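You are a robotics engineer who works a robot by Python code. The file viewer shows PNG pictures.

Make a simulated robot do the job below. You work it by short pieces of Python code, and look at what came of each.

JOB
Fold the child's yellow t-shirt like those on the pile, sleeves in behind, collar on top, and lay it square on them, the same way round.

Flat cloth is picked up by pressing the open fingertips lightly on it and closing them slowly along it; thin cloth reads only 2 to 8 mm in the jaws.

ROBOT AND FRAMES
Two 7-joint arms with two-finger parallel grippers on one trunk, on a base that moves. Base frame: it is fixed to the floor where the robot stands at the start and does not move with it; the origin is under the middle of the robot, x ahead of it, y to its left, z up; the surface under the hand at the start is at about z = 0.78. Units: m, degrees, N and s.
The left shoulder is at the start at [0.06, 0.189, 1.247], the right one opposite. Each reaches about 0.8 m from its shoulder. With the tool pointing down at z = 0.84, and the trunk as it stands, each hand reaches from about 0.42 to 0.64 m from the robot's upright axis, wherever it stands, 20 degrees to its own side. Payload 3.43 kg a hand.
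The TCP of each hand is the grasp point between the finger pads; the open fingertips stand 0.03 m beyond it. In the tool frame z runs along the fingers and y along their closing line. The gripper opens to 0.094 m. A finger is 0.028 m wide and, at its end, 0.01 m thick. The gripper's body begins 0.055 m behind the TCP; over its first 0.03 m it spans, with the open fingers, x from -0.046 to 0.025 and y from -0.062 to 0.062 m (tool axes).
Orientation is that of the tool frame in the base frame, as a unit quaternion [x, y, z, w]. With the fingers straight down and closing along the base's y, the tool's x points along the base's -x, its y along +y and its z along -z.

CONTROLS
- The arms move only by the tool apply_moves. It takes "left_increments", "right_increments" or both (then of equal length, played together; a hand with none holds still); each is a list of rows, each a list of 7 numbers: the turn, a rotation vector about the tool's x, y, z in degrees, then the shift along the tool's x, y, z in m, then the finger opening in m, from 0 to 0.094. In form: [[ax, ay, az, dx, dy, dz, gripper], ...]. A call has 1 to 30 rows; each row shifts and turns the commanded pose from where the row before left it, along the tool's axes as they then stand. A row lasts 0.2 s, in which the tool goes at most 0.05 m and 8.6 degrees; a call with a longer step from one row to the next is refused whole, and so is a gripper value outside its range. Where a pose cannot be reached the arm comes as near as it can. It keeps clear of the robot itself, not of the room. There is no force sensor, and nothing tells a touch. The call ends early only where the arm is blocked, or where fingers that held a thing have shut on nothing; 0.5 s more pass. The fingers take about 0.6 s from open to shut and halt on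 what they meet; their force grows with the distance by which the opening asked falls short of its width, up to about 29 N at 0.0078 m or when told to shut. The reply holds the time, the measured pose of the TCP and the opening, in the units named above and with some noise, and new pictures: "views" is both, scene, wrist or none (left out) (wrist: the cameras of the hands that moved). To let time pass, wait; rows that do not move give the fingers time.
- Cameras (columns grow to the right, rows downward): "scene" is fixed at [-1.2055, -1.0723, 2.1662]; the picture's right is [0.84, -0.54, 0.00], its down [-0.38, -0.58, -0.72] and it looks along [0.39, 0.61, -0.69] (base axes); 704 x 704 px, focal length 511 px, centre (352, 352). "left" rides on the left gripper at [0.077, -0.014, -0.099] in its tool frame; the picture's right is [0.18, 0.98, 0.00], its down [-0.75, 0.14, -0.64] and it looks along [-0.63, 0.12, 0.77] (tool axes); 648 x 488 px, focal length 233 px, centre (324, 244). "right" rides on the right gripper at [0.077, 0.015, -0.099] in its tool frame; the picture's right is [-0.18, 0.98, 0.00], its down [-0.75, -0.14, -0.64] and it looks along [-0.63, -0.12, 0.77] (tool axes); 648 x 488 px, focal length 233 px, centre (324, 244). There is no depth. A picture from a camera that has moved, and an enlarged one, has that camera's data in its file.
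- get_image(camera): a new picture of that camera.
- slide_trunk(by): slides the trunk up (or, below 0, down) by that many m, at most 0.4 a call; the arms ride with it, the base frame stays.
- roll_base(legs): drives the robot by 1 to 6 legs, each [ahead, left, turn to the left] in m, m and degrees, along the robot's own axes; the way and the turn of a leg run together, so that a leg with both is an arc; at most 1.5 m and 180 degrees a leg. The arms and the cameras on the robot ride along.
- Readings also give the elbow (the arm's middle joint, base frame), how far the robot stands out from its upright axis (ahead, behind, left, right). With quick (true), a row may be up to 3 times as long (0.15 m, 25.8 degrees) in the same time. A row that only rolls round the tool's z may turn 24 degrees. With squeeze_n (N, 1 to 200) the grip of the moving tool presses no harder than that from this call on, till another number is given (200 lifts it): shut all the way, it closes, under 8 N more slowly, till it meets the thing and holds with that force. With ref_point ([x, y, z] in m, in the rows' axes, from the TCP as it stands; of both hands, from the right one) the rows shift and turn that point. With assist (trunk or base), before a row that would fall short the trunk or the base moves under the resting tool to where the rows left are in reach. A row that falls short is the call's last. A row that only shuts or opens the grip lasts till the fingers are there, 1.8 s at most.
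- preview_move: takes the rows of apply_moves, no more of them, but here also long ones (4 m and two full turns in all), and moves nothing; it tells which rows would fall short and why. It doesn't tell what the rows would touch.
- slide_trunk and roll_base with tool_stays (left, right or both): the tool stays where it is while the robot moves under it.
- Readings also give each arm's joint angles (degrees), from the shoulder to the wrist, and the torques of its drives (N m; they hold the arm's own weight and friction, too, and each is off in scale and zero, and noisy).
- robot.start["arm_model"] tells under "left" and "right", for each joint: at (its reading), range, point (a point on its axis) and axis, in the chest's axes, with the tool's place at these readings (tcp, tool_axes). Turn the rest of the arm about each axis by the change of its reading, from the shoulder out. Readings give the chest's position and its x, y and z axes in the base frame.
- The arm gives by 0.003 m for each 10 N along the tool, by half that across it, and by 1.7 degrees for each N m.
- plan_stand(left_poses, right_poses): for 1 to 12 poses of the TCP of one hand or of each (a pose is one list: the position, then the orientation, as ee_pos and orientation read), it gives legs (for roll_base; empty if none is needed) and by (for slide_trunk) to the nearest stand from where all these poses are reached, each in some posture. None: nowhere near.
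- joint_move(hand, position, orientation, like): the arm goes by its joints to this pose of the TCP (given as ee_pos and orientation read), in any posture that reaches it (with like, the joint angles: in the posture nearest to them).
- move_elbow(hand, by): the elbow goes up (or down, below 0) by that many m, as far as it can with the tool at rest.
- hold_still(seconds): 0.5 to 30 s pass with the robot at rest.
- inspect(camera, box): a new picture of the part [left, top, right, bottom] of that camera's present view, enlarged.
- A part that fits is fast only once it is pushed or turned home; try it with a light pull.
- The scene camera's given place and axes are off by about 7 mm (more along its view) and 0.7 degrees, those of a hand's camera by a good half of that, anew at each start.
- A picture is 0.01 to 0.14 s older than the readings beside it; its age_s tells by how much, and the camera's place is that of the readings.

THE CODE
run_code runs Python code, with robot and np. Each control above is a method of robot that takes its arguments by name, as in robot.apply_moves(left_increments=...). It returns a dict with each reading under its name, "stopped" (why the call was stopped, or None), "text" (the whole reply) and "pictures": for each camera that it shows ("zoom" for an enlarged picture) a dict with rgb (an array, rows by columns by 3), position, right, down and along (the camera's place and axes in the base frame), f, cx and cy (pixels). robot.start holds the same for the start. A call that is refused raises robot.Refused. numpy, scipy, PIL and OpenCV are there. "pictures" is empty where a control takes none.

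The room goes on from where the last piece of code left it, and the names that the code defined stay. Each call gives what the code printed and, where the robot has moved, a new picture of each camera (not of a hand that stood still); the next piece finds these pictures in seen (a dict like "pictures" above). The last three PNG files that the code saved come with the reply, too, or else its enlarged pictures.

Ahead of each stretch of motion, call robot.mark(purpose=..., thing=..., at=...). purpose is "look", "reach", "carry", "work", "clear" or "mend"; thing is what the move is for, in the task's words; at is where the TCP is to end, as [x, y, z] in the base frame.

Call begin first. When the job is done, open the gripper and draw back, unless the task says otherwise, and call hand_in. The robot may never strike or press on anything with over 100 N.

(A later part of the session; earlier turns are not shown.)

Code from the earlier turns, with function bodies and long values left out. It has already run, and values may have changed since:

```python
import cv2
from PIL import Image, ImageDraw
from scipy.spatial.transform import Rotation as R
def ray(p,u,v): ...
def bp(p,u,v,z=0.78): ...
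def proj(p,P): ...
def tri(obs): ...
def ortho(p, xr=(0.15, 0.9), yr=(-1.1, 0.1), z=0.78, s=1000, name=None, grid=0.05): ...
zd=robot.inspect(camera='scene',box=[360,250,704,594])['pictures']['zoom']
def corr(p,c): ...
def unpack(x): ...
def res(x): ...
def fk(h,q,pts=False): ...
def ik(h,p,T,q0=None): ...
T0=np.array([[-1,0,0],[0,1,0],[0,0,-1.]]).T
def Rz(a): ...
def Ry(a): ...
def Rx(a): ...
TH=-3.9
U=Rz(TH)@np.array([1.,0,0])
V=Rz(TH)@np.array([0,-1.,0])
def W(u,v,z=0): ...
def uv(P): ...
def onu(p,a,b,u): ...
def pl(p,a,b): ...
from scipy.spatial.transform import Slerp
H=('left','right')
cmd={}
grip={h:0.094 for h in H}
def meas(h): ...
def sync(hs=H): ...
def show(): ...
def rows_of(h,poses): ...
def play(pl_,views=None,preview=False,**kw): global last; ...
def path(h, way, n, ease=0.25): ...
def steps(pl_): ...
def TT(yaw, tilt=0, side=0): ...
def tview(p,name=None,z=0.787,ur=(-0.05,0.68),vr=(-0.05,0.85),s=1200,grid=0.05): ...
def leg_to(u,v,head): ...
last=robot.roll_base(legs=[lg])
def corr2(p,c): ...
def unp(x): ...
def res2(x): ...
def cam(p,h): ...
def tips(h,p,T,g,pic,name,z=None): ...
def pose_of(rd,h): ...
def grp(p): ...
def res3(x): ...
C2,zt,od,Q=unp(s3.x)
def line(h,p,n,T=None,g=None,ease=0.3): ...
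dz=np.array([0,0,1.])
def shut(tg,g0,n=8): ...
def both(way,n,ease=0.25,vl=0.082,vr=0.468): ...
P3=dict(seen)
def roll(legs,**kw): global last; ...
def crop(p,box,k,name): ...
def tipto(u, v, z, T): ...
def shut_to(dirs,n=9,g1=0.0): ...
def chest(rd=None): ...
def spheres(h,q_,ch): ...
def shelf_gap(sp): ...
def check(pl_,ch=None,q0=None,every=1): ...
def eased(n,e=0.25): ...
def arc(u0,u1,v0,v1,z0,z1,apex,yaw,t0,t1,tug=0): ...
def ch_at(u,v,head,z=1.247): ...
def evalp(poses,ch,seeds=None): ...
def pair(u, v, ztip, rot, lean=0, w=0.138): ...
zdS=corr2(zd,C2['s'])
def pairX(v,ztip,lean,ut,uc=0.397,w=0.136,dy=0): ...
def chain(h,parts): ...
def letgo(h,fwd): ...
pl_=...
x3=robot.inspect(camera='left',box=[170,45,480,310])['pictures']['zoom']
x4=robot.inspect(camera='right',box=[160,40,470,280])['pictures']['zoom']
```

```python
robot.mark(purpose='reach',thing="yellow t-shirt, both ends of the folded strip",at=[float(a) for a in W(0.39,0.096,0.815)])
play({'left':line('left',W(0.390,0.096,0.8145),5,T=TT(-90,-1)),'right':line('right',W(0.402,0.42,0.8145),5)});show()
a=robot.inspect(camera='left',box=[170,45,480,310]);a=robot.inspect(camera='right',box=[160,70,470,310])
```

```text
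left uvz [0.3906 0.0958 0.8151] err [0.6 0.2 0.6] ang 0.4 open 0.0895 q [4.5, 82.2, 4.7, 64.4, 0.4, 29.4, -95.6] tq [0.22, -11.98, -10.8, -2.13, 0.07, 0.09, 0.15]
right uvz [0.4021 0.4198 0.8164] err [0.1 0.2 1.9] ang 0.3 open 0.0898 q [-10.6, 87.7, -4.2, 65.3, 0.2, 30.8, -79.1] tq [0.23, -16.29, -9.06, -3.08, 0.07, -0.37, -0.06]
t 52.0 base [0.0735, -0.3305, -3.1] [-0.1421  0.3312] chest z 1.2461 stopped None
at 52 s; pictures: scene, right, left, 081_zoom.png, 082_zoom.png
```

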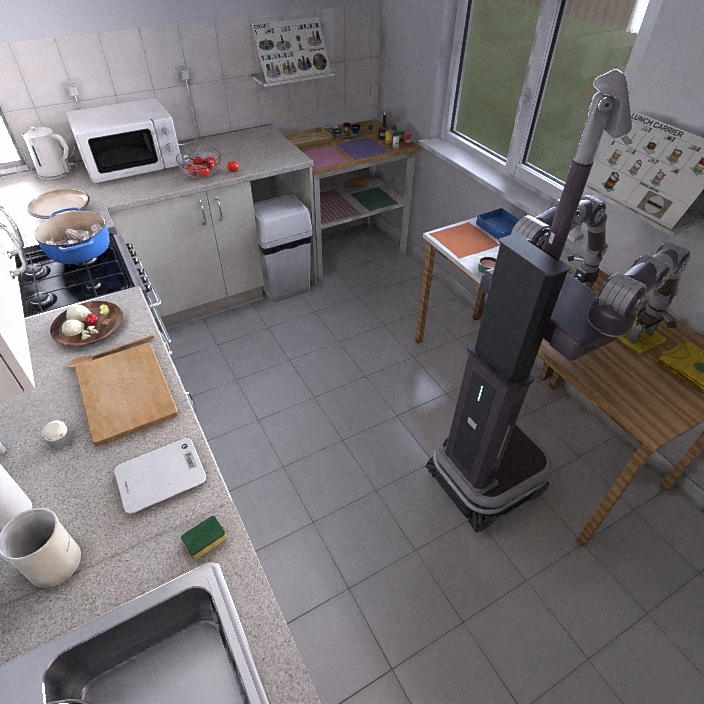

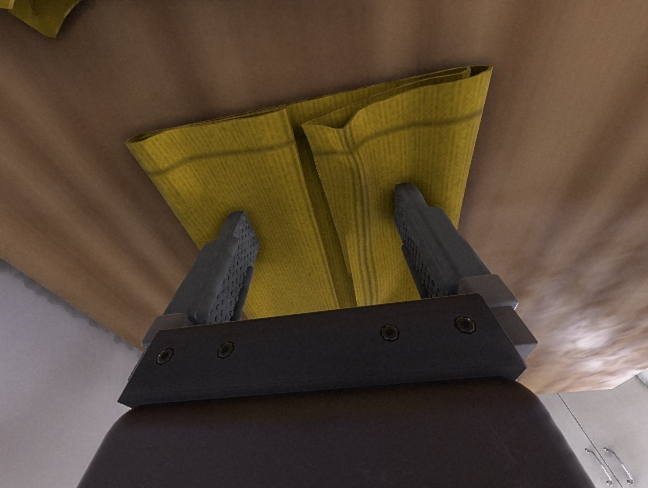

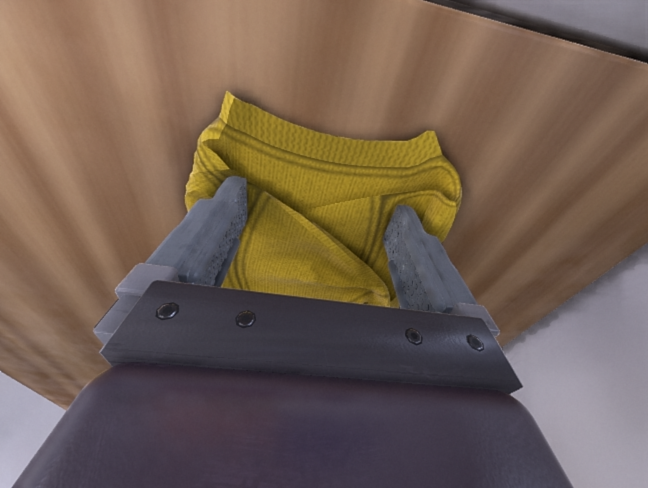

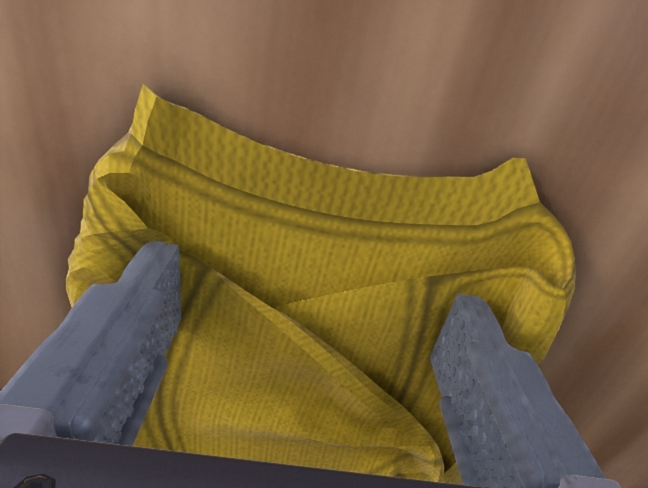

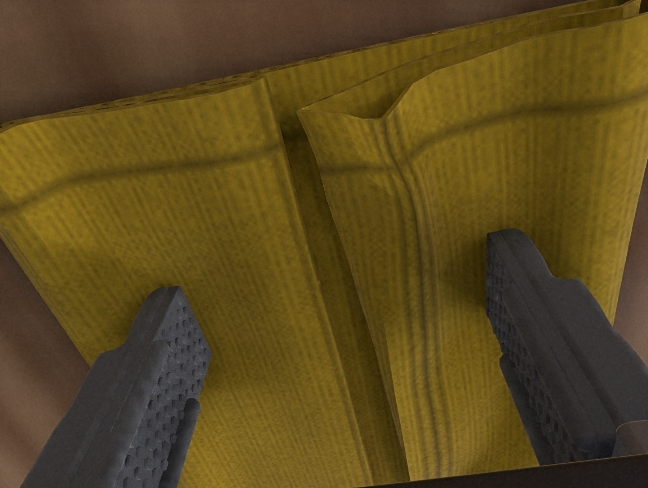

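```python
def slide_path(n,c1,rot=90):
    L0=np.array([0.390,0.096]);R0=np.array([0.393,0.42]);c0=(L0+R0)/2;out={'left':[],'right':[]};dmin=9
    out['left'].append((W(*L0,0.812),cmd['left'][1],grip['left']));out['right'].append((W(R0[0]+0.009,R0[1],0.814),cmd['right'][1],grip['right']))
    for x in eased(n):
        a=np.radians(rot*x);M=np.array([[np.cos(a),-np.sin(a)],[np.sin(a),np.cos(a)]])
        c=c0+np.array([(c1[0]-c0[0])*(1-(1-x)**1.25),(c1[1]-c0[1])*x**2.0]);k=1+0.008*x
        l=c+k*M@(L0-c0);r_=c+k*M@(R0-c0)
        for pt in[(0.48,0.483),(0.48,0.42),(0.48,0.36),(0.44,0.483)]:
            w=c+M@(np.array(pt)-c0);dmin=min(dmin,np.hypot(max(0,0.33-w[0]),max(0,0.517-w[1])))
        out['left'].append((W(*l,0.812),Rz(-rot*x)@cmd['left'][1],grip['left']));out['right'].append((W(r_[0]+0.009,r_[1],0.8135),Rz(-rot*x)@cmd['right'][1],grip['right']))
    print('pile gap',dmin,'end',l,r_);return out
pl_=slide_path(20,(0.236,0.372));steps(pl_);check(pl_,every=2);play(pl_,preview=True)
```

```text
pile gap 0.009835482424877084 end [0.3993 0.3705] [0.0727 0.3735]
left max turn 5.5 max step 0.027
right max turn 5.5 max step 0.026
shelf gap 0.077 arm gap -0.054 ik err 0.0 {'left': array([ -27.,  102.,   -7.,   36.,   -1.,   50., -153.]), 'right': array([-40.,  67.,  22., 118.,  -0., -27.,  41.])}
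21 rows: left hand would fall short: row 18, 19 (row 18: the arm would meet the other arm; short by 0.006 m and 1.0 degrees; no clear posture reaches the last pose from here; it does with the base 0.1 m ahead and 0.0 to the left; it does with the tool turned by [-11.0, -10.0, 0.0] degrees about the base axes; with assist the robot looks for a place from which the rows are in reach)
at 52 s; pictures: scene
```

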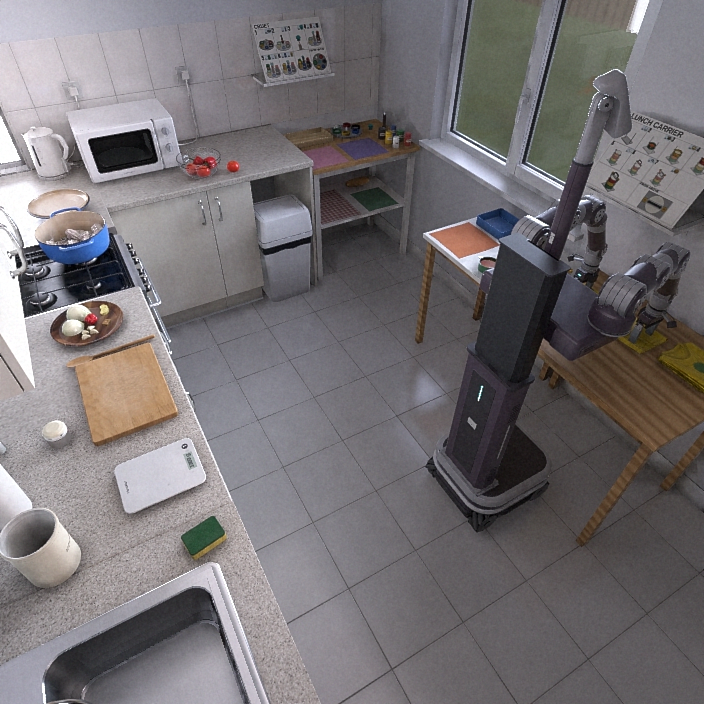

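```python
def slide_path(n,c1,rot=90,bow=0.02):
    L0=np.array([0.390,0.096]);R0=np.array([0.393,0.42]);c0=(L0+R0)/2;out={'left':[],'right':[]};dmin=9
    out['left'].append((W(*L0,0.812),cmd['left'][1],grip['left']));out['right'].append((W(R0[0]+0.009,R0[1],0.814),cmd['right'][1],grip['right']))
    for x in eased(n):
        a=np.radians(rot*x);M=np.array([[np.cos(a),-np.sin(a)],[np.sin(a),np.cos(a)]])
        c=c0+np.array([(c1[0]-c0[0])*(1-(1-x)**1.3),(c1[1]-c0[1])*x**2.0-bow*np.sin(np.pi*x)]);k=1+0.008*x
        l=c+k*M@(L0-c0);r_=c+k*M@(R0-c0)
        for pt in[(0.48,0.483),(0.48,0.42),(0.48,0.36),(0.44,0.483)]:
            w=c+M@(np.array(pt)-c0);dmin=min(dmin,np.hypot(max(0,0.33-w[0]),max(0,0.517-w[1])))
        out['left'].append((W(*l,0.812),Rz(-rot*x)@cmd['left'][1],grip['left']));out['right'].append((W(r_[0]+0.009,r_[1],0.8135),Rz(-rot*x)@cmd['right'][1],grip['right']))
    print('rot',rot,'pile gap %.3f'%dmin,'end',l,r_,'hem corners',[c+M@(np.array(pt)-c0) for pt in[(0.305,0.48),(0.48,0.48)]]);return out
for rot,c1 in((80,(0.245,0.385)),(75,(0.247,0.39)),(70,(0.25,0.39))):
    pl_=slide_path(18,c1,rot);check(pl_,every=2);play(pl_,preview=True)
```

```text
rot 80 pile gap 0.022 end [0.4056 0.3552] [0.0844 0.4148] hem corners [array([0.0114, 0.3384]), array([0.0417, 0.5107])]
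shelf gap 0.078 arm gap -0.009 ik err 0.0 {'left': array([ -25.,  101.,   -7.,   36.,   -1.,   50., -145.]), 'right': array([-29.,  67.,  24., 119.,  -0., -30.,  20.])}
19 rows: every row is in reach
rot 75 pile gap 0.022 end [0.4043 0.3463] [0.0897 0.4337] hem corners [array([0.0102, 0.3639]), array([0.0555, 0.5329])]
shelf gap 0.079 arm gap 0.017 ik err 0.0 {'left': array([ -24.,   99.,   -6.,   40.,   -1.,   47., -141.]), 'right': array([-24.,  68.,  24., 120.,  -0., -31.,   9.])}
19 rows: every row is in reach
rot 70 pile gap 0.022 end [0.4029 0.3327] [0.0971 0.4473] hem corners [array([0.0118, 0.3846]), array([0.0717, 0.5491])]
shelf gap 0.080 arm gap 0.046 ik err 0.0 {'left': array([ -23.,   96.,   -4.,   44.,   -1.,   45., -137.]), 'right': array([-19.,  62.,  33., 113.,  -0., -28.,  -0.])}
19 rows: every row is in reach
at 52 s; pictures: scene
```

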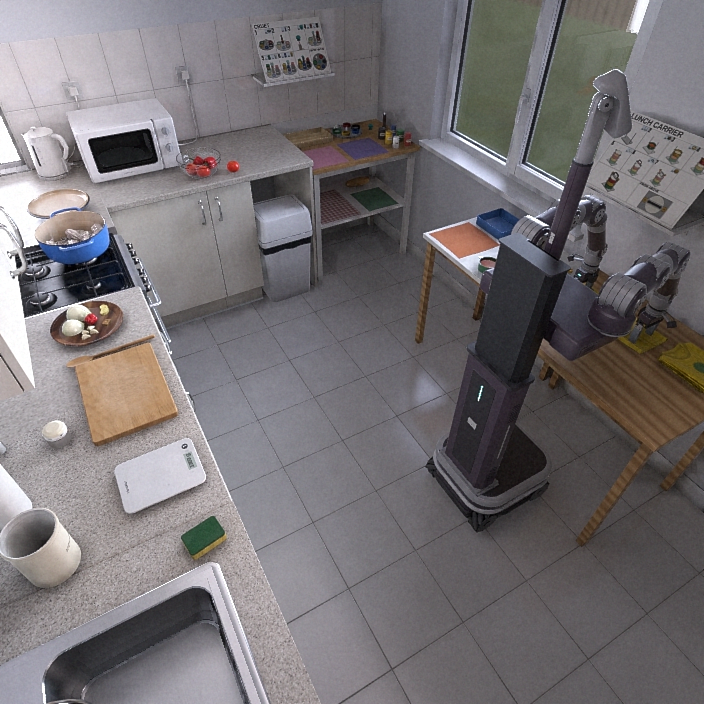

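```python
SL=slide_path(19,(0.259,0.382),72);steps(SL);check(SL,every=2)
robot.mark(purpose='work',thing="yellow t-shirt: slide the strip round, out from under the shelf, hem toward me",at=[float(a) for a in SL['left'][-1][0]])
play({h:SL[h][:8] for h in H});show()
a=robot.inspect(camera='scene',box=[560,270,704,414])
```

```text
rot 72 pile gap 0.022 end [0.4138 0.3301] [0.1042 0.4339] hem corners [array([0.0211, 0.3683]), array([0.0752, 0.5348])]
left max turn 4.6 max step 0.028
right max turn 4.6 max step 0.023
shelf gap 0.078 arm gap 0.034 ik err 0.0 {'left': array([ -22.,  100.,   -7.,   38.,   -1.,   49., -140.]), 'right': array([-22.,  67.,  23., 118.,  -0., -28.,   5.])}
left uvz [0.4027 0.1066 0.8131] err [ 0.5 -0.3  1.1] ang 0.1 open 0.0895 q [2.9, 84.8, 3.4, 60.0, -0.9, 32.5, -117.0] tq [0.28, -12.17, -10.74, -2.19, 0.14, -0.03, 0.16]
right uvz [0.2807 0.4028 0.8152] err [1.3 0.4 1.7] ang 0.3 open 0.09 q [-16.7, 72.1, 8.4, 93.4, 1.1, 5.8, -49.6] tq [0.33, -12.69, -5.9, -0.45, -0.03, 0.11, -0.01]
t 54.5 base [0.0735, -0.3305, -3.1] [-0.1421  0.3312] chest z 1.2461 stopped None
at 54 s; pictures: scene, right, left, 091_zoom.png
```

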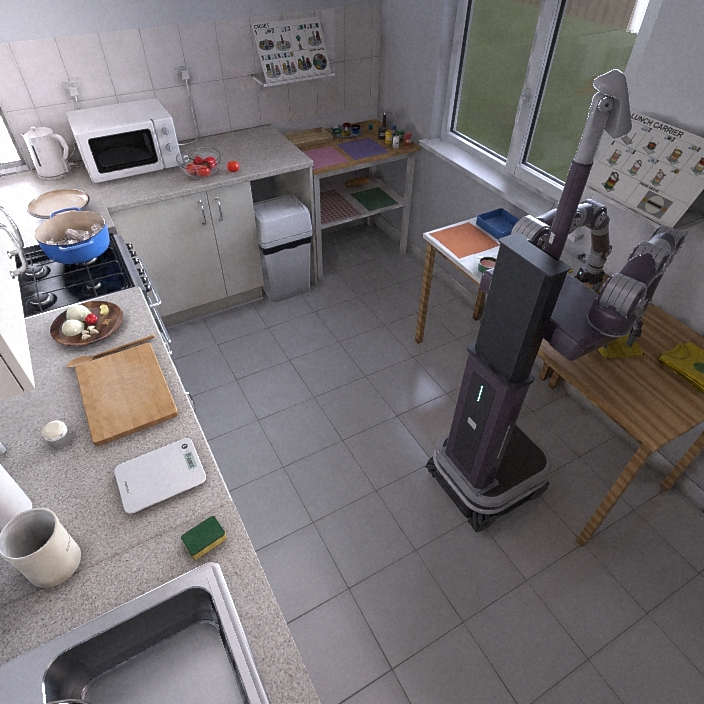

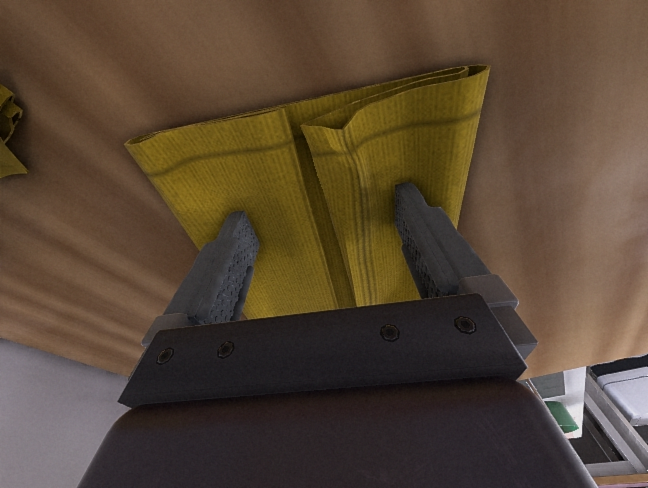

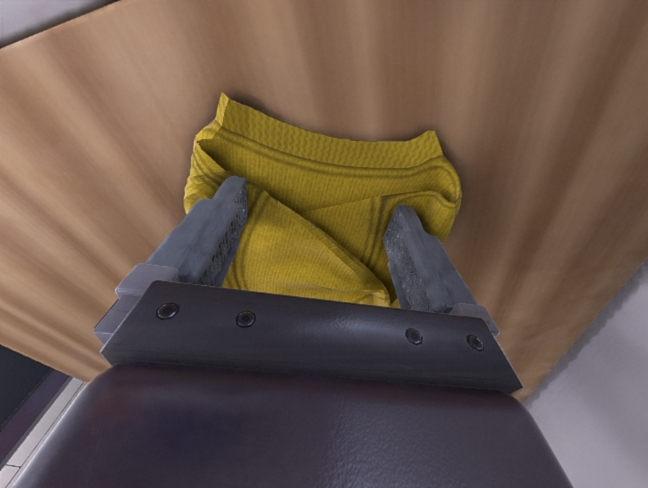

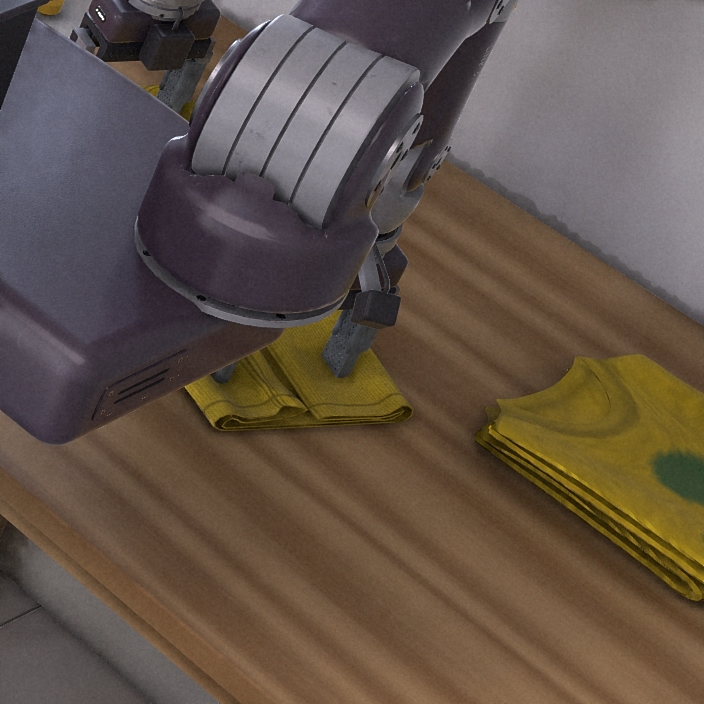

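```python
rest={'left':[(p-0.0005*dz,T,g) for p,T,g in SL['left'][8:]],'right':SL['right'][8:]}
play(rest);show()
a=robot.inspect(camera='scene',box=[540,270,704,434])
```

```text
left uvz [0.415  0.3299 0.8127] err [1.2 0.1 1.2] ang 0.3 open 0.0895 q [-22.0, 98.6, -4.5, 38.5, -1.1, 47.6, -139.7] tq [0.65, -13.08, -11.69, -2.72, 0.19, -0.18, 0.11]
right uvz [0.1133 0.4345 0.8141] err [ 0.1 -0.6  0.6] ang 0.4 open 0.0898 q [-22.2, 68.0, 21.1, 119.3, -0.4, -28.7, 4.8] tq [-0.04, -10.62, -3.73, 1.3, 0.1, 0.1, -0.06]
t 60.4 base [0.0735, -0.3305, -3.1] [-0.1421  0.3312] chest z 1.2464 stopped None
at 60 s; pictures: scene, right, left, 094_zoom.png
```

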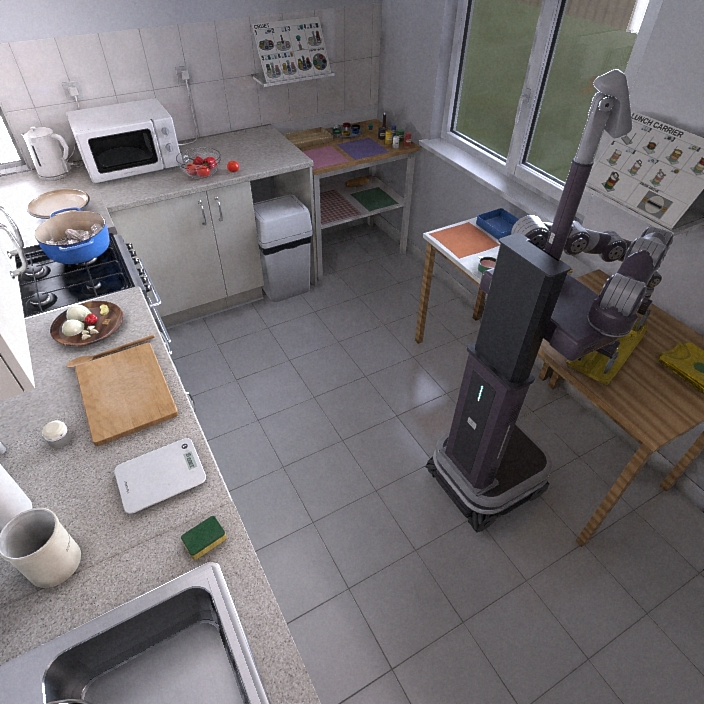

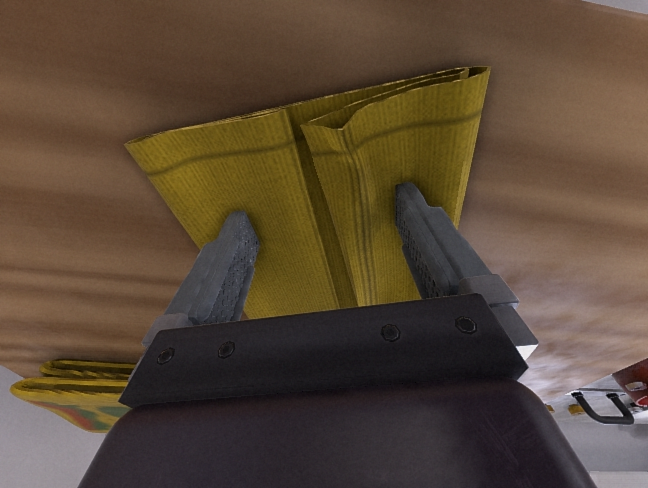

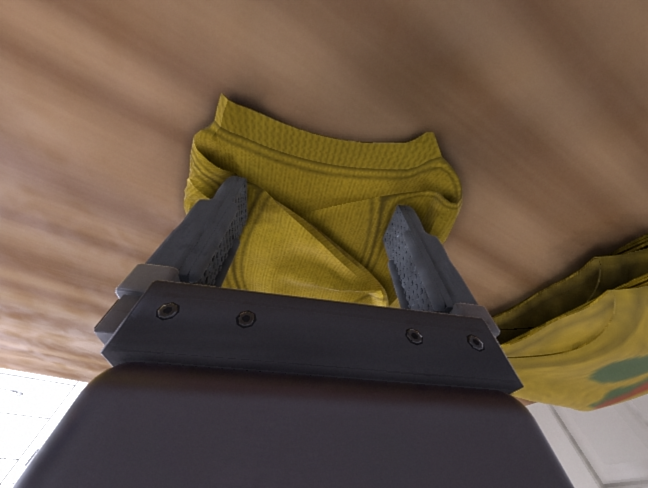

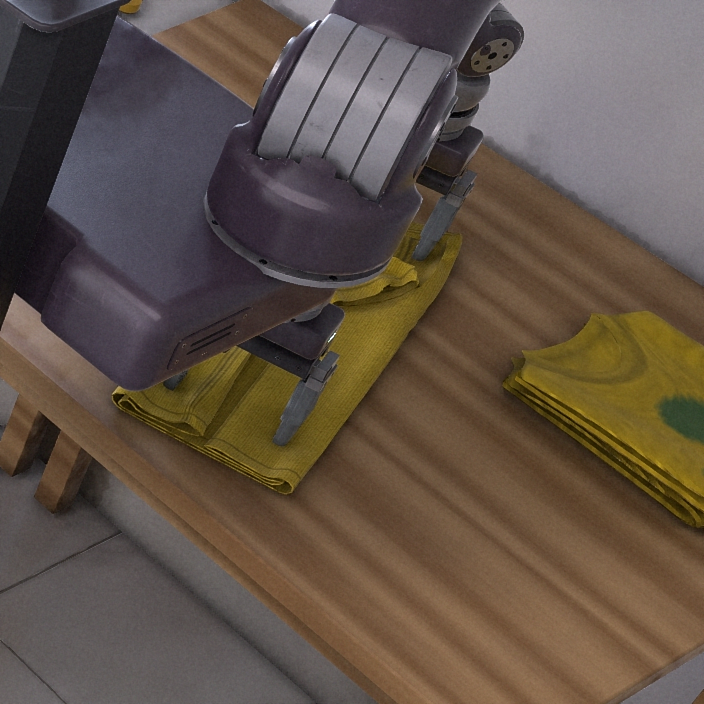

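```python
P9=dict(seen)
cr,cl=cam(P9['right'],'right'),cam(P9['left'],'left')
hemR,hemL=uv(bp(cr,124,144,0.789)),uv(bp(cr,490,67,0.789));print('hem',hemL,hemR)
nkL,nkR=uv(bp(cl,222,94,0.787)),uv(bp(cl,431,131,0.787));print('neck',nkL,nkR,'shoulder',uv(bp(cl,192,138,0.79)),uv(bp(cl,457,170,0.79)))
hc=(hemL+hemR)[:2]/2-[0.0045,0];nc=(nkL+nkR)[:2]/2+[0.0045,0];ax=(nc-hc)/np.linalg.norm(nc-hc);ROT=np.degrees(np.arctan2(-ax[1],ax[0]));print(hc,nc,np.linalg.norm(nc-hc),ROT)
for b in[(-0.27,0.46,0),(-0.25,0.46,0),(-0.27,0.50,10),(-0.24,0.44,0),(-0.28,0.43,0)]:
    o=[]
    for s_,z,l in((0.01,0.785,7),(0.11,0.915,3)):
        e,g,sg_,qs=evalp(pair(*(hc+s_*ax),z,ROT,l,0.132),ch_at(*b));o.append('e%.0f g%.3f s%.2f'%(e,g,sg_))
        if s_<0.05:q1=qs
    print(b,o,np.round(q1['left']),np.round(q1['right']))
for b in[(-0.08,0.40,0),(-0.06,0.40,0),(-0.09,0.44,10),(-0.10,0.37,0),(-0.07,0.44,10)]:
    o=[]
    for s_,z,l in((0.29,0.915,0),(0.35,0.86,-6),(0.40,0.79,-12)):
        e,g,sg_,qs=evalp(pair(*(hc+s_*ax),z,ROT,l,0.132),ch_at(*b));o.append('e%.0f g%.3f s%.3f'%(e,g,sg_))
    print(b,o,np.round(qs['left']),np.round(qs['right']))
```

```text
hem [0.0307 0.3718 0.789 ] [0.0834 0.5357 0.789 ]
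neck [0.4454 0.2603 0.787 ] [0.4809 0.3555 0.787 ] shoulder [0.4199 0.2524 0.79  ] [0.4735 0.3805 0.79  ]
[0.0525 0.4538] [0.4676 0.3079] 0.439982078418132 19.361114509952593
(-0.27, 0.46, 0) ['e0 g-0.015 s0.35', 'e0 g0.040 s0.28'] [-30.  58.  34. 102.  16. -20. -56.] [-25.  59.  33.  95.   3. -14. -87.]
(-0.25, 0.46, 0) ['e0 g-0.030 s0.34', 'e0 g0.040 s0.28'] [-32.  57.  37. 103.  15. -22. -52.] [-27.  57.  35.  97.   3. -17. -85.]
(-0.27, 0.5, 10) ['e0 g-0.008 s0.35', 'e0 g0.040 s0.28'] [-30.  59.  32. 100.  15. -17. -65.] [-23.  58.  35.  97.   5. -16. -82.]
(-0.24, 0.44, 0) ['e0 g-0.033 s0.34', 'e0 g0.040 s0.28'] [-37.  58.  36. 103.  16. -22. -49.] [-24.  56.  38.  99.   1. -20. -87.]
(-0.28, 0.43, 0) ['e0 g-0.005 s0.36', 'e0 g0.040 s0.28'] [-34.  62.  28. 101.  21. -16. -57.] [-19.  58.  34.  95.  -1. -14. -90.]
(-0.08, 0.4, 0) ['e0 g0.040 s0.094', 'e0 g0.040 s0.043', 'e29 g0.044 s0.025'] [ -4.  81.   9.  62.   7.  40. -73.] [-23.  99. -12.  49.   1.  52. -87.]
(-0.06, 0.4, 0) ['e0 g0.040 s0.094', 'e0 g0.040 s0.039', 'e17 g0.042 s0.011'] [ -4.  77.  12.  67.   8.  36. -74.] [-24.  99. -12.  51.   1.  52. -86.]
(-0.09, 0.44, 10) ['e0 g0.040 s0.094', 'e0 g0.040 s0.053', 'e23 g0.044 s0.058'] [-10.  93.  -3.  49.   5.  52. -74.] [-16.  99. -12.  50.   2.  52. -84.]
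(-0.1, 0.37, 0) ['e0 g0.040 s0.094', 'e0 g0.040 s0.049', 'e34 g0.042 s0.041'] [ -7.  86.   5.  54.   7.  46. -69.] [-19. 100. -12.  48.   0.  52. -90.]
(-0.07, 0.44, 10) ['e0 g0.040 s0.094', 'e0 g0.040 s0.048', 'e12 g0.042 s0.042'] [-10.  86.   5.  54.   5.  46. -75.] [-17.  98. -12.  52.   2.  52. -83.]
at 60 s; pictures: none, as the robot has not moved
```

```python
def base_uvh():
    b=last['robot x, y, heading'];return np.r_[uv([b[0],b[1],0])[:2],b[2]-TH]
def carry_back(pose,b_new,b_old):
    p,T=pose;M=Rz(b_old[2]-b_new[2]);return W(*b_old[:2])+M@(p-W(*b_new[:2])),M@T
B1=np.array([-0.325,0.545,18.0]);B0=base_uvh()
tg=pair(*(hc+0.012*ax),0.885,ROT,5,0.134)
tg0={h:carry_back(tg[h],B1,B0) for h in H}
pl_={h:chain(h,[lambda:[(cmd[h][0]+0.008*dz,cmd[h][1],0.09),(cmd[h][0]+0.028*dz,cmd[h][1],0.09)],
      lambda:path(h,[(0.65*cmd[h][0]+0.35*tg0[h][0]+0.025*dz+(-0.02 if h=='left' else 0.025)*V,Slerp([0,1],R.from_matrix([cmd[h][1],tg0[h][1]]))(0.4).as_matrix(),0.07,0.4),(tg0[h][0],tg0[h][1],0.036,1)],12,ease=0.2)]) for h in H}
print({h:uv(tg0[h][0]) for h in H});steps(pl_);check(pl_);play(pl_,preview=True)
```

```text
{'left': array([0.2524, 0.2884, 0.9149]), 'right': array([0.2574, 0.4223, 0.9149])}
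left max turn 7.2 max step 0.022
right max turn 7.2 max step 0.020
shelf gap 0.068 arm gap 0.032 ik err 0.0 {'left': array([-26.,  42.,  31.,  96., -20.,   7., -42.]), 'right': array([-15.,  59.,  -3., 122.,  23.,  -3., -99.])}
14 rows: every row is in reach
at 61 s; pictures: scene
```

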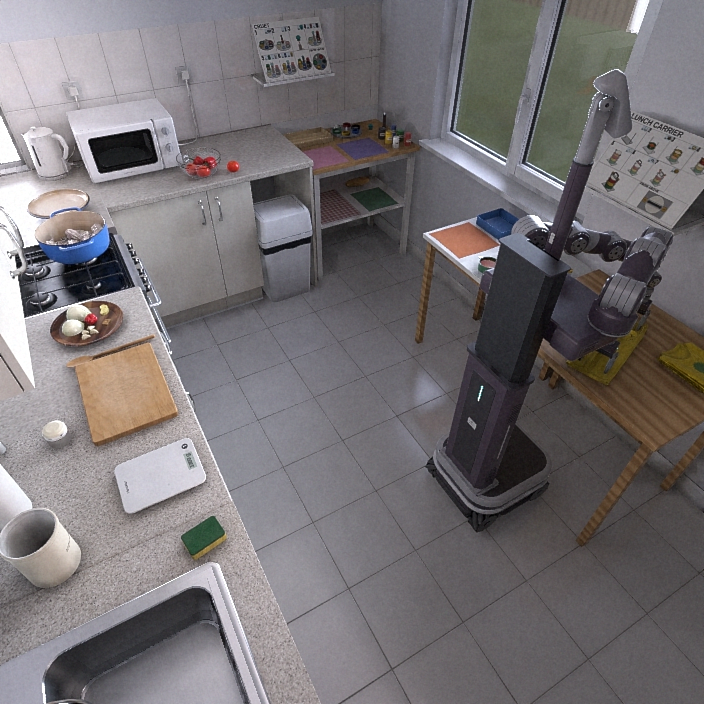

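```python
robot.mark(purpose='reach',thing="yellow t-shirt, hem corners",at=[float(a) for a in pair(*(hc+0.012*ax),0.785,ROT,7,0.134)['left'][0]])
play(pl_,views='wrist');P10=dict(last['pictures']);show()
roll([leg_to(B1[0],B1[1],B1[2]+TH)]);show()
kw=dict(ur=(-0.03,0.53),vr=(0.2,0.62),s=1800,z=0.79,grid=0.02)
tview(cam(P10['left'],'left'),'o1.png',**kw);tview(cam(P10['right'],'right'),'o2.png',**kw)
Image.fromarray(robot.inspect(camera='scene',box=[540,270,704,434])['pictures']['zoom']['rgb']).save('o3.png')
```

```text
left uvz [0.2526 0.2884 0.9156] err [ 0.2 -0.   0.7] ang 0.3 open 0.0355 q [-25.8, 45.9, 24.4, 100.6, -24.9, 5.0, -37.8] tq [0.41, -9.51, -9.5, -0.7, 0.2, 0.02, 0.09]
right uvz [0.2581 0.4219 0.9149] err [0.7 0.3 0. ] ang 0.3 open 0.0349 q [-15.6, 57.1, 2.1, 118.4, 24.2, -2.6, -100.2] tq [0.18, -14.5, -7.59, -1.51, 0.03, -0.33, -0.05]
t 64.7 base [0.0735, -0.3305, -3.1] [-0.1421  0.3312] chest z 1.251 stopped None
left uvz [0.0397 0.3869 0.9152] err [0. 0. 0.] ang 0.0 open 0.0355 q [-25.8, 46.1, 24.2, 100.5, -24.6, 5.1, -38.1] tq [0.7, -9.43, -9.44, -0.65, 0.2, 0.02, 0.09]
right uvz [0.0837 0.513  0.9148] err [0. 0. 0.] ang 0.0 open 0.0349 q [-15.6, 57.1, 2.1, 118.4, 24.3, -2.6, -100.2] tq [0.4, -14.12, -8.24, -1.84, 0.07, -0.24, -0.05]
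t 67.3 base [-0.1257, -0.5315, 14.2] [-0.3272  0.5453] chest z 1.2508 stopped None
at 67 s; pictures: scene, right, left, o1.png, o2.png, o3.png
```

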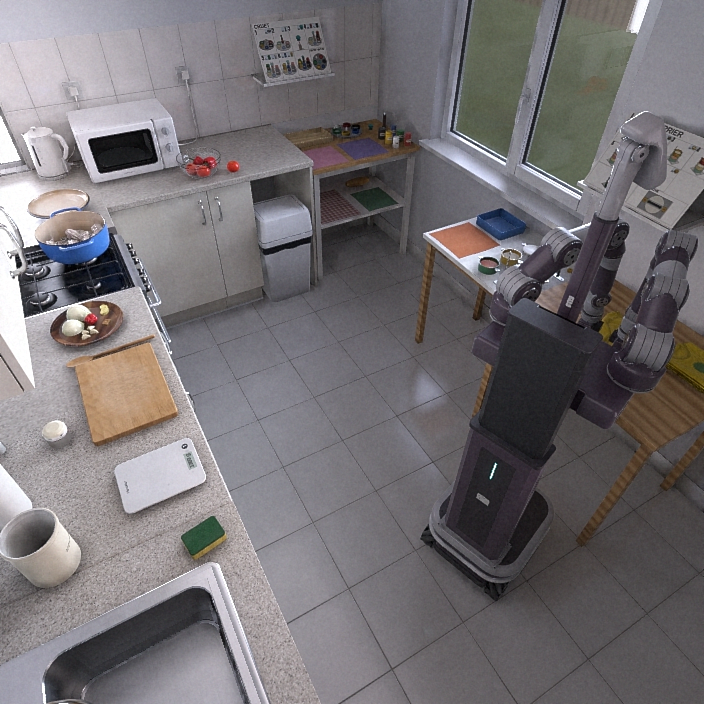

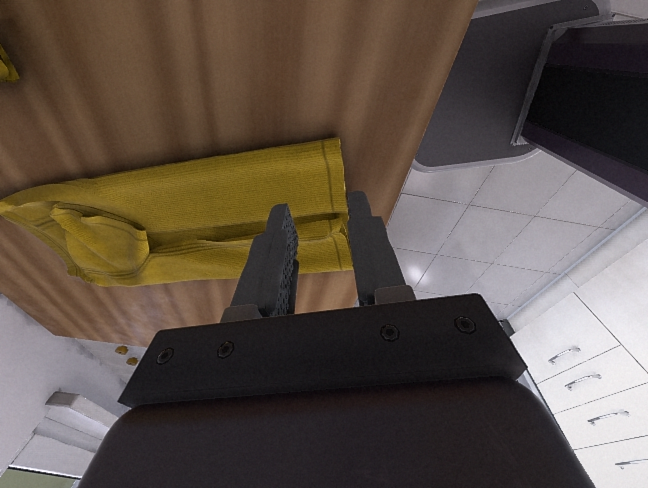

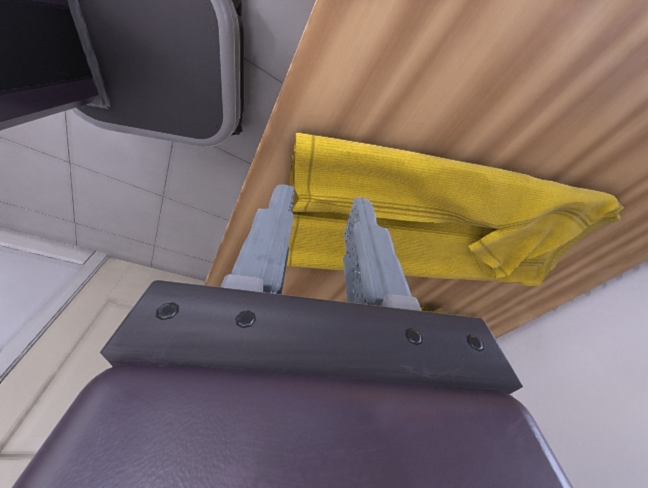

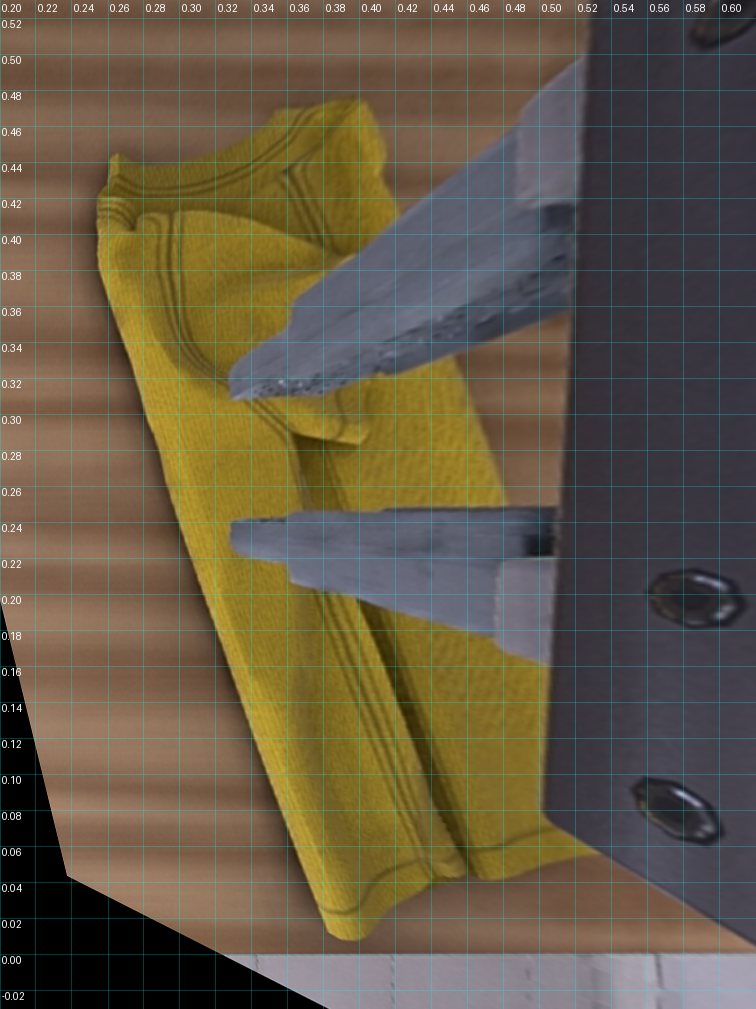

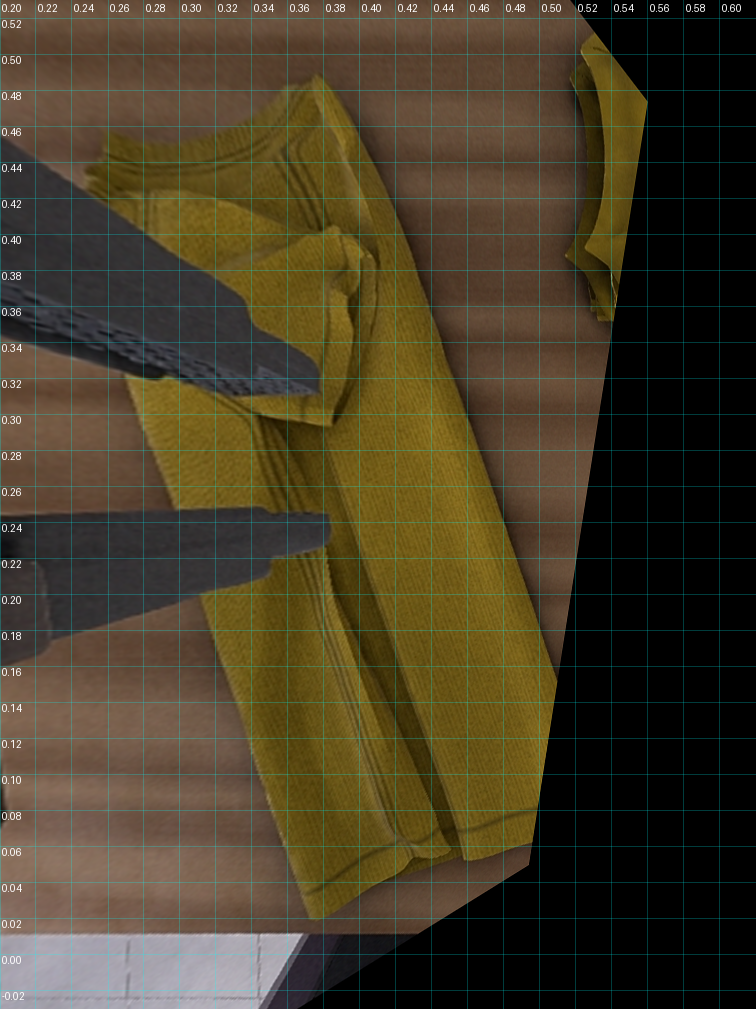

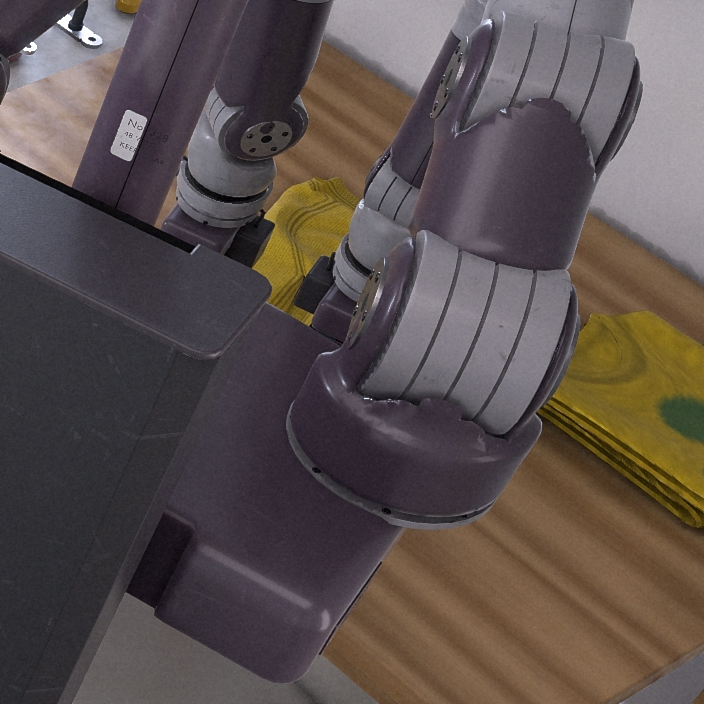

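```python
P11=dict(seen)
A3=ax[0]*U+ax[1]*V;B3=-ax[1]*U+ax[0]*V;HC=W(*hc)
def SW(s_,t_,z=0):return HC+s_*A3+t_*B3+np.array([0,0,z])
def st(P):d=np.asarray(P)-HC;return np.array([d@A3,d@B3,d[2]])
def sview(p,name,z=0.79,sr=(-0.04,0.48),tr=(-0.14,0.14),s=1800,grid=0.02):
    ss=np.arange(sr[0],sr[1],1/s);ts=np.arange(tr[0],tr[1],1/s);Ss,Ts=np.meshgrid(ss,ts)
    P=HC+Ss[...,None]*A3+Ts[...,None]*B3+np.array([0,0,z]);m=proj(p,P).astype(np.float32)
    m[((P-np.array(p['position']))@np.array(p['along']))<0.01]=-10
    I=Image.fromarray(cv2.remap(np.ascontiguousarray(p['rgb']),m[...,0]-0.5,m[...,1]-0.5,cv2.INTER_CUBIC));D=ImageDraw.Draw(I,'RGBA')
    for x in np.arange(np.ceil(sr[0]/grid)*grid,sr[1],grid):
        c=(x-sr[0])*s;D.line([(c,0),(c,I.height)],fill=(0,255,255,60));D.text((c+2,2),'%.2f'%x,fill=(255,255,255,255))
    for y in np.arange(np.ceil(tr[0]/grid)*grid,tr[1],grid):
        r_=(y-tr[0])*s;D.line([(0,r_),(I.width,r_)],fill=(0,255,255,60));D.text((2,r_),'%.2f'%y,fill=(255,255,255,255))
    I.save(name);return I
w1=robot.inspect(camera='left',box=[270,100,648,320])['pictures']['zoom'];w2=robot.inspect(camera='right',box=[0,100,380,320])['pictures']['zoom']
sview(cam(w1,'left'),'o1.png',s=2200);sview(cam(w2,'right'),'o2.png',s=2200)
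Image.fromarray(w2['rgb']).resize((1296,976),Image.LANCZOS).save('o3.png')
for h in H:print(h,st(meas(h)[0]+0.03*meas(h)[1][:,2]))
```

```text
left [ 0.0126 -0.0673  0.8853]
right [0.0122 0.0662 0.8849]
at 67 s; pictures: o1.png, o2.png, o3.png
```

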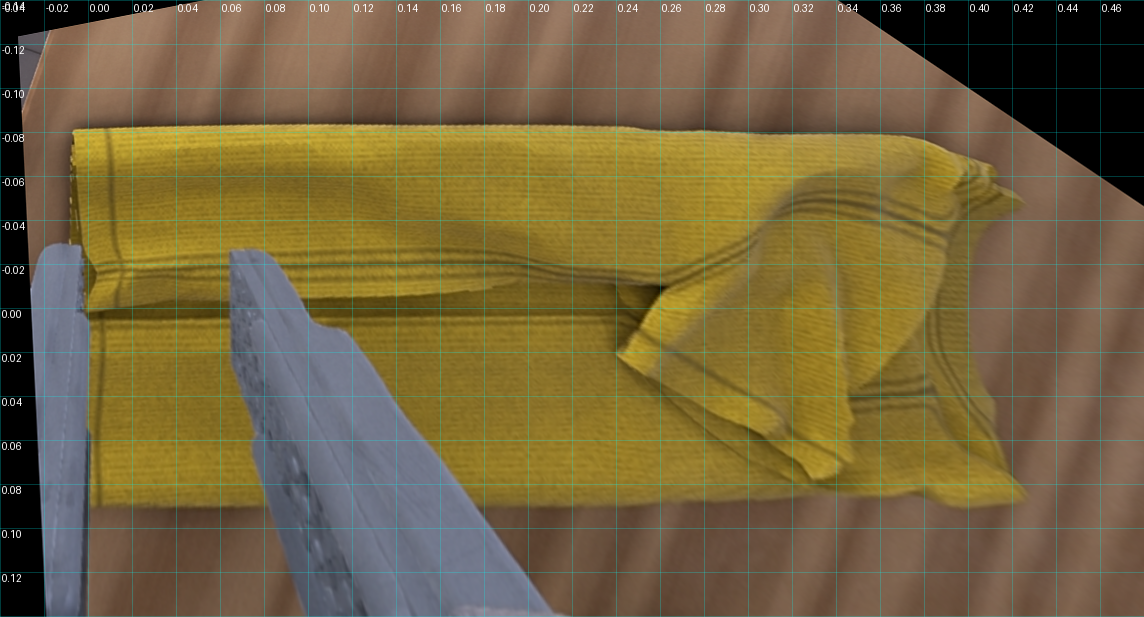

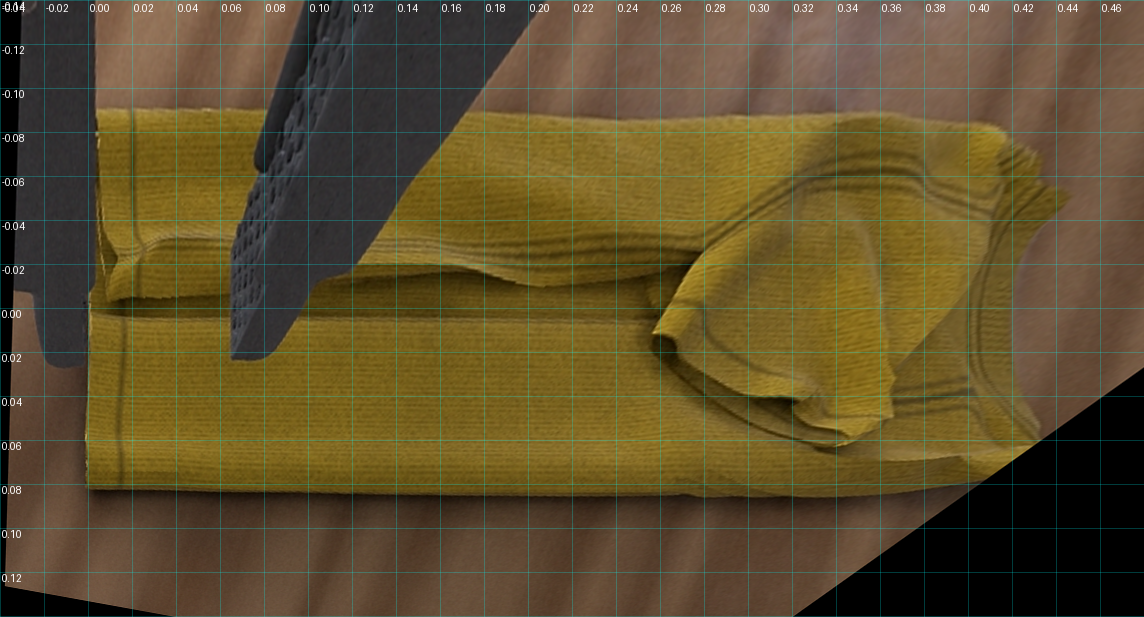

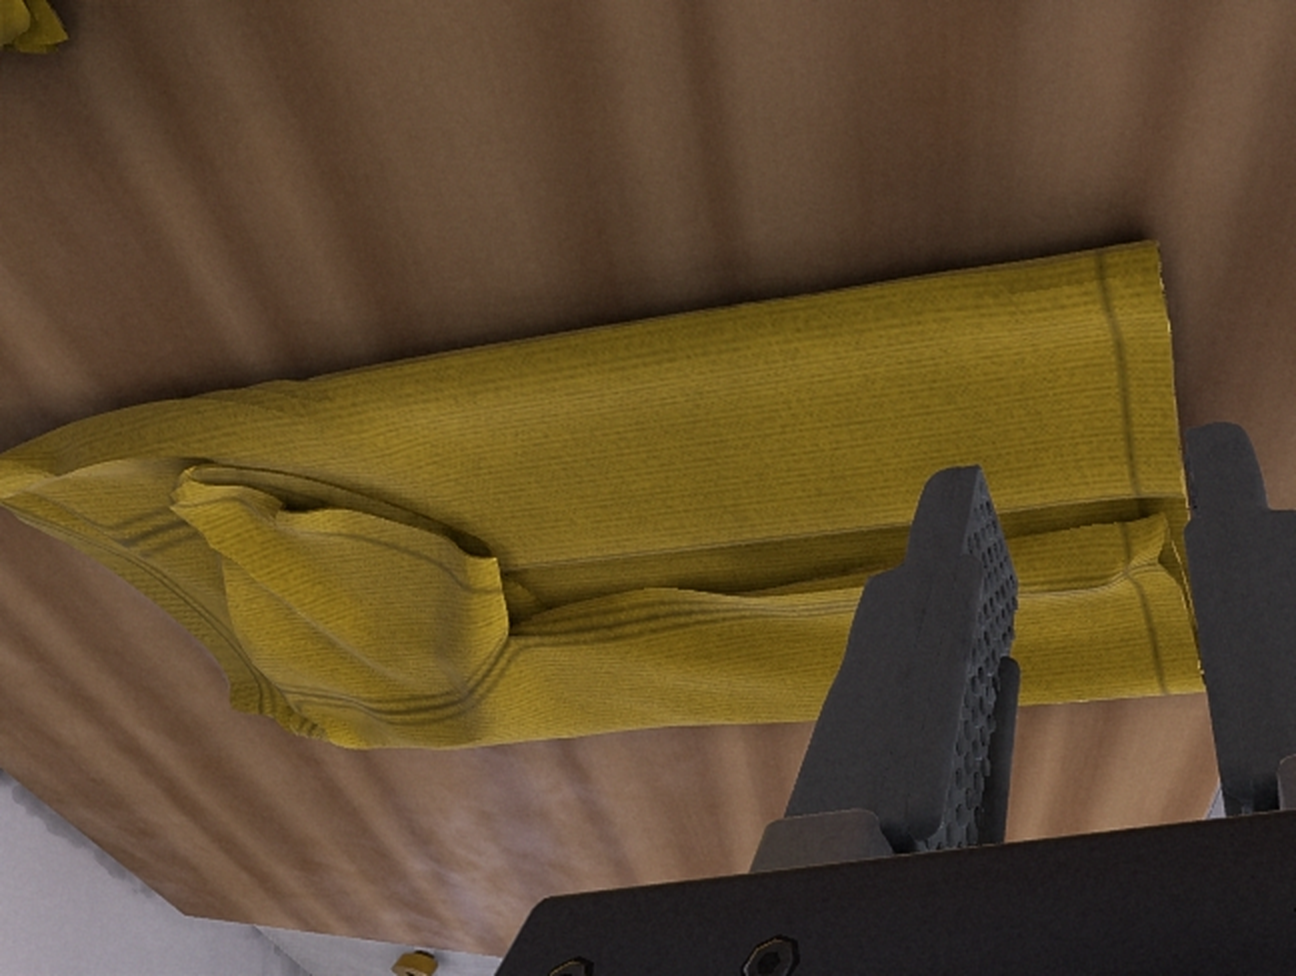

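```python
def hp(h,s_,t_,ztip,lean):
    T=Rz(TH+ROT)@Ry(-lean)@Rz(-90 if h=='left' else 90)@T0
    return SW(s_,t_,ztip)-0.03*T[:,2],T
pl_={'left':path('left',[(*hp('left',0.004,-0.063,0.815,7),0.032,0.7),(*hp('left',0.003,-0.062,0.7797,7),0.032,1)],8),
     'right':path('right',[(*hp('right',0.009,0.063,0.817,7),0.032,0.7),(*hp('right',0.009,0.062,0.7815,7),0.032,1)],8)}
steps(pl_);check(pl_);play(pl_,preview=True)
```

```text
left max turn 0.5 max step 0.017
right max turn 0.5 max step 0.017
shelf gap 0.363 arm gap 0.032 ik err 0.0 {'left': array([-28.,  49.,  59.,  62., -42.,   5., -19.]), 'right': array([-17.,  71.,  11., 102.,   9., -12., -83.])}
8 rows: every row is in reach
at 67 s; pictures: scene
```

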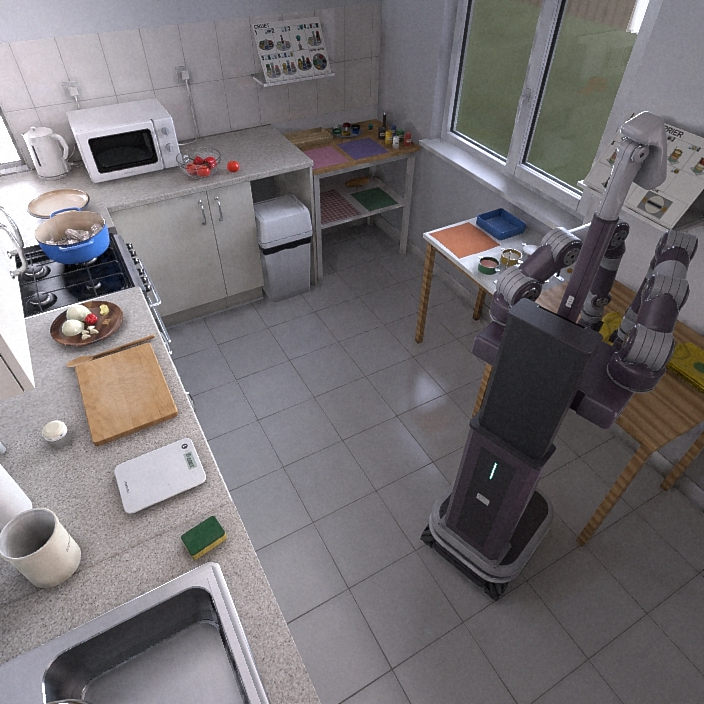

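```python
play(pl_);show()
a=robot.inspect(camera='right',box=[230,140,430,290]);a=robot.inspect(camera='left',box=[220,130,420,280])
```

```text
left uvz [0.0306 0.3957 0.811 ] err [-0.8 -0.2  1.5] ang 0.2 open 0.0322 q [-28.0, 48.8, 58.4, 63.2, -42.1, 4.9, -19.1] tq [-0.57, -7.72, -7.15, -0.61, 0.26, -0.28, 0.12]
right uvz [0.0777 0.5108 0.8132] err [-0.5 -0.3  1.9] ang 0.3 open 0.0317 q [-16.7, 70.4, 12.6, 101.9, 8.5, -11.7, -83.1] tq [-0.71, -11.36, -5.87, -1.62, -0.12, -0.11, -0.08]
t 69.2 base [-0.1257, -0.5315, 14.2] [-0.3272  0.5453] chest z 1.2512 stopped None
at 69 s; pictures: scene, right, left, 107_zoom.png, 108_zoom.png
```

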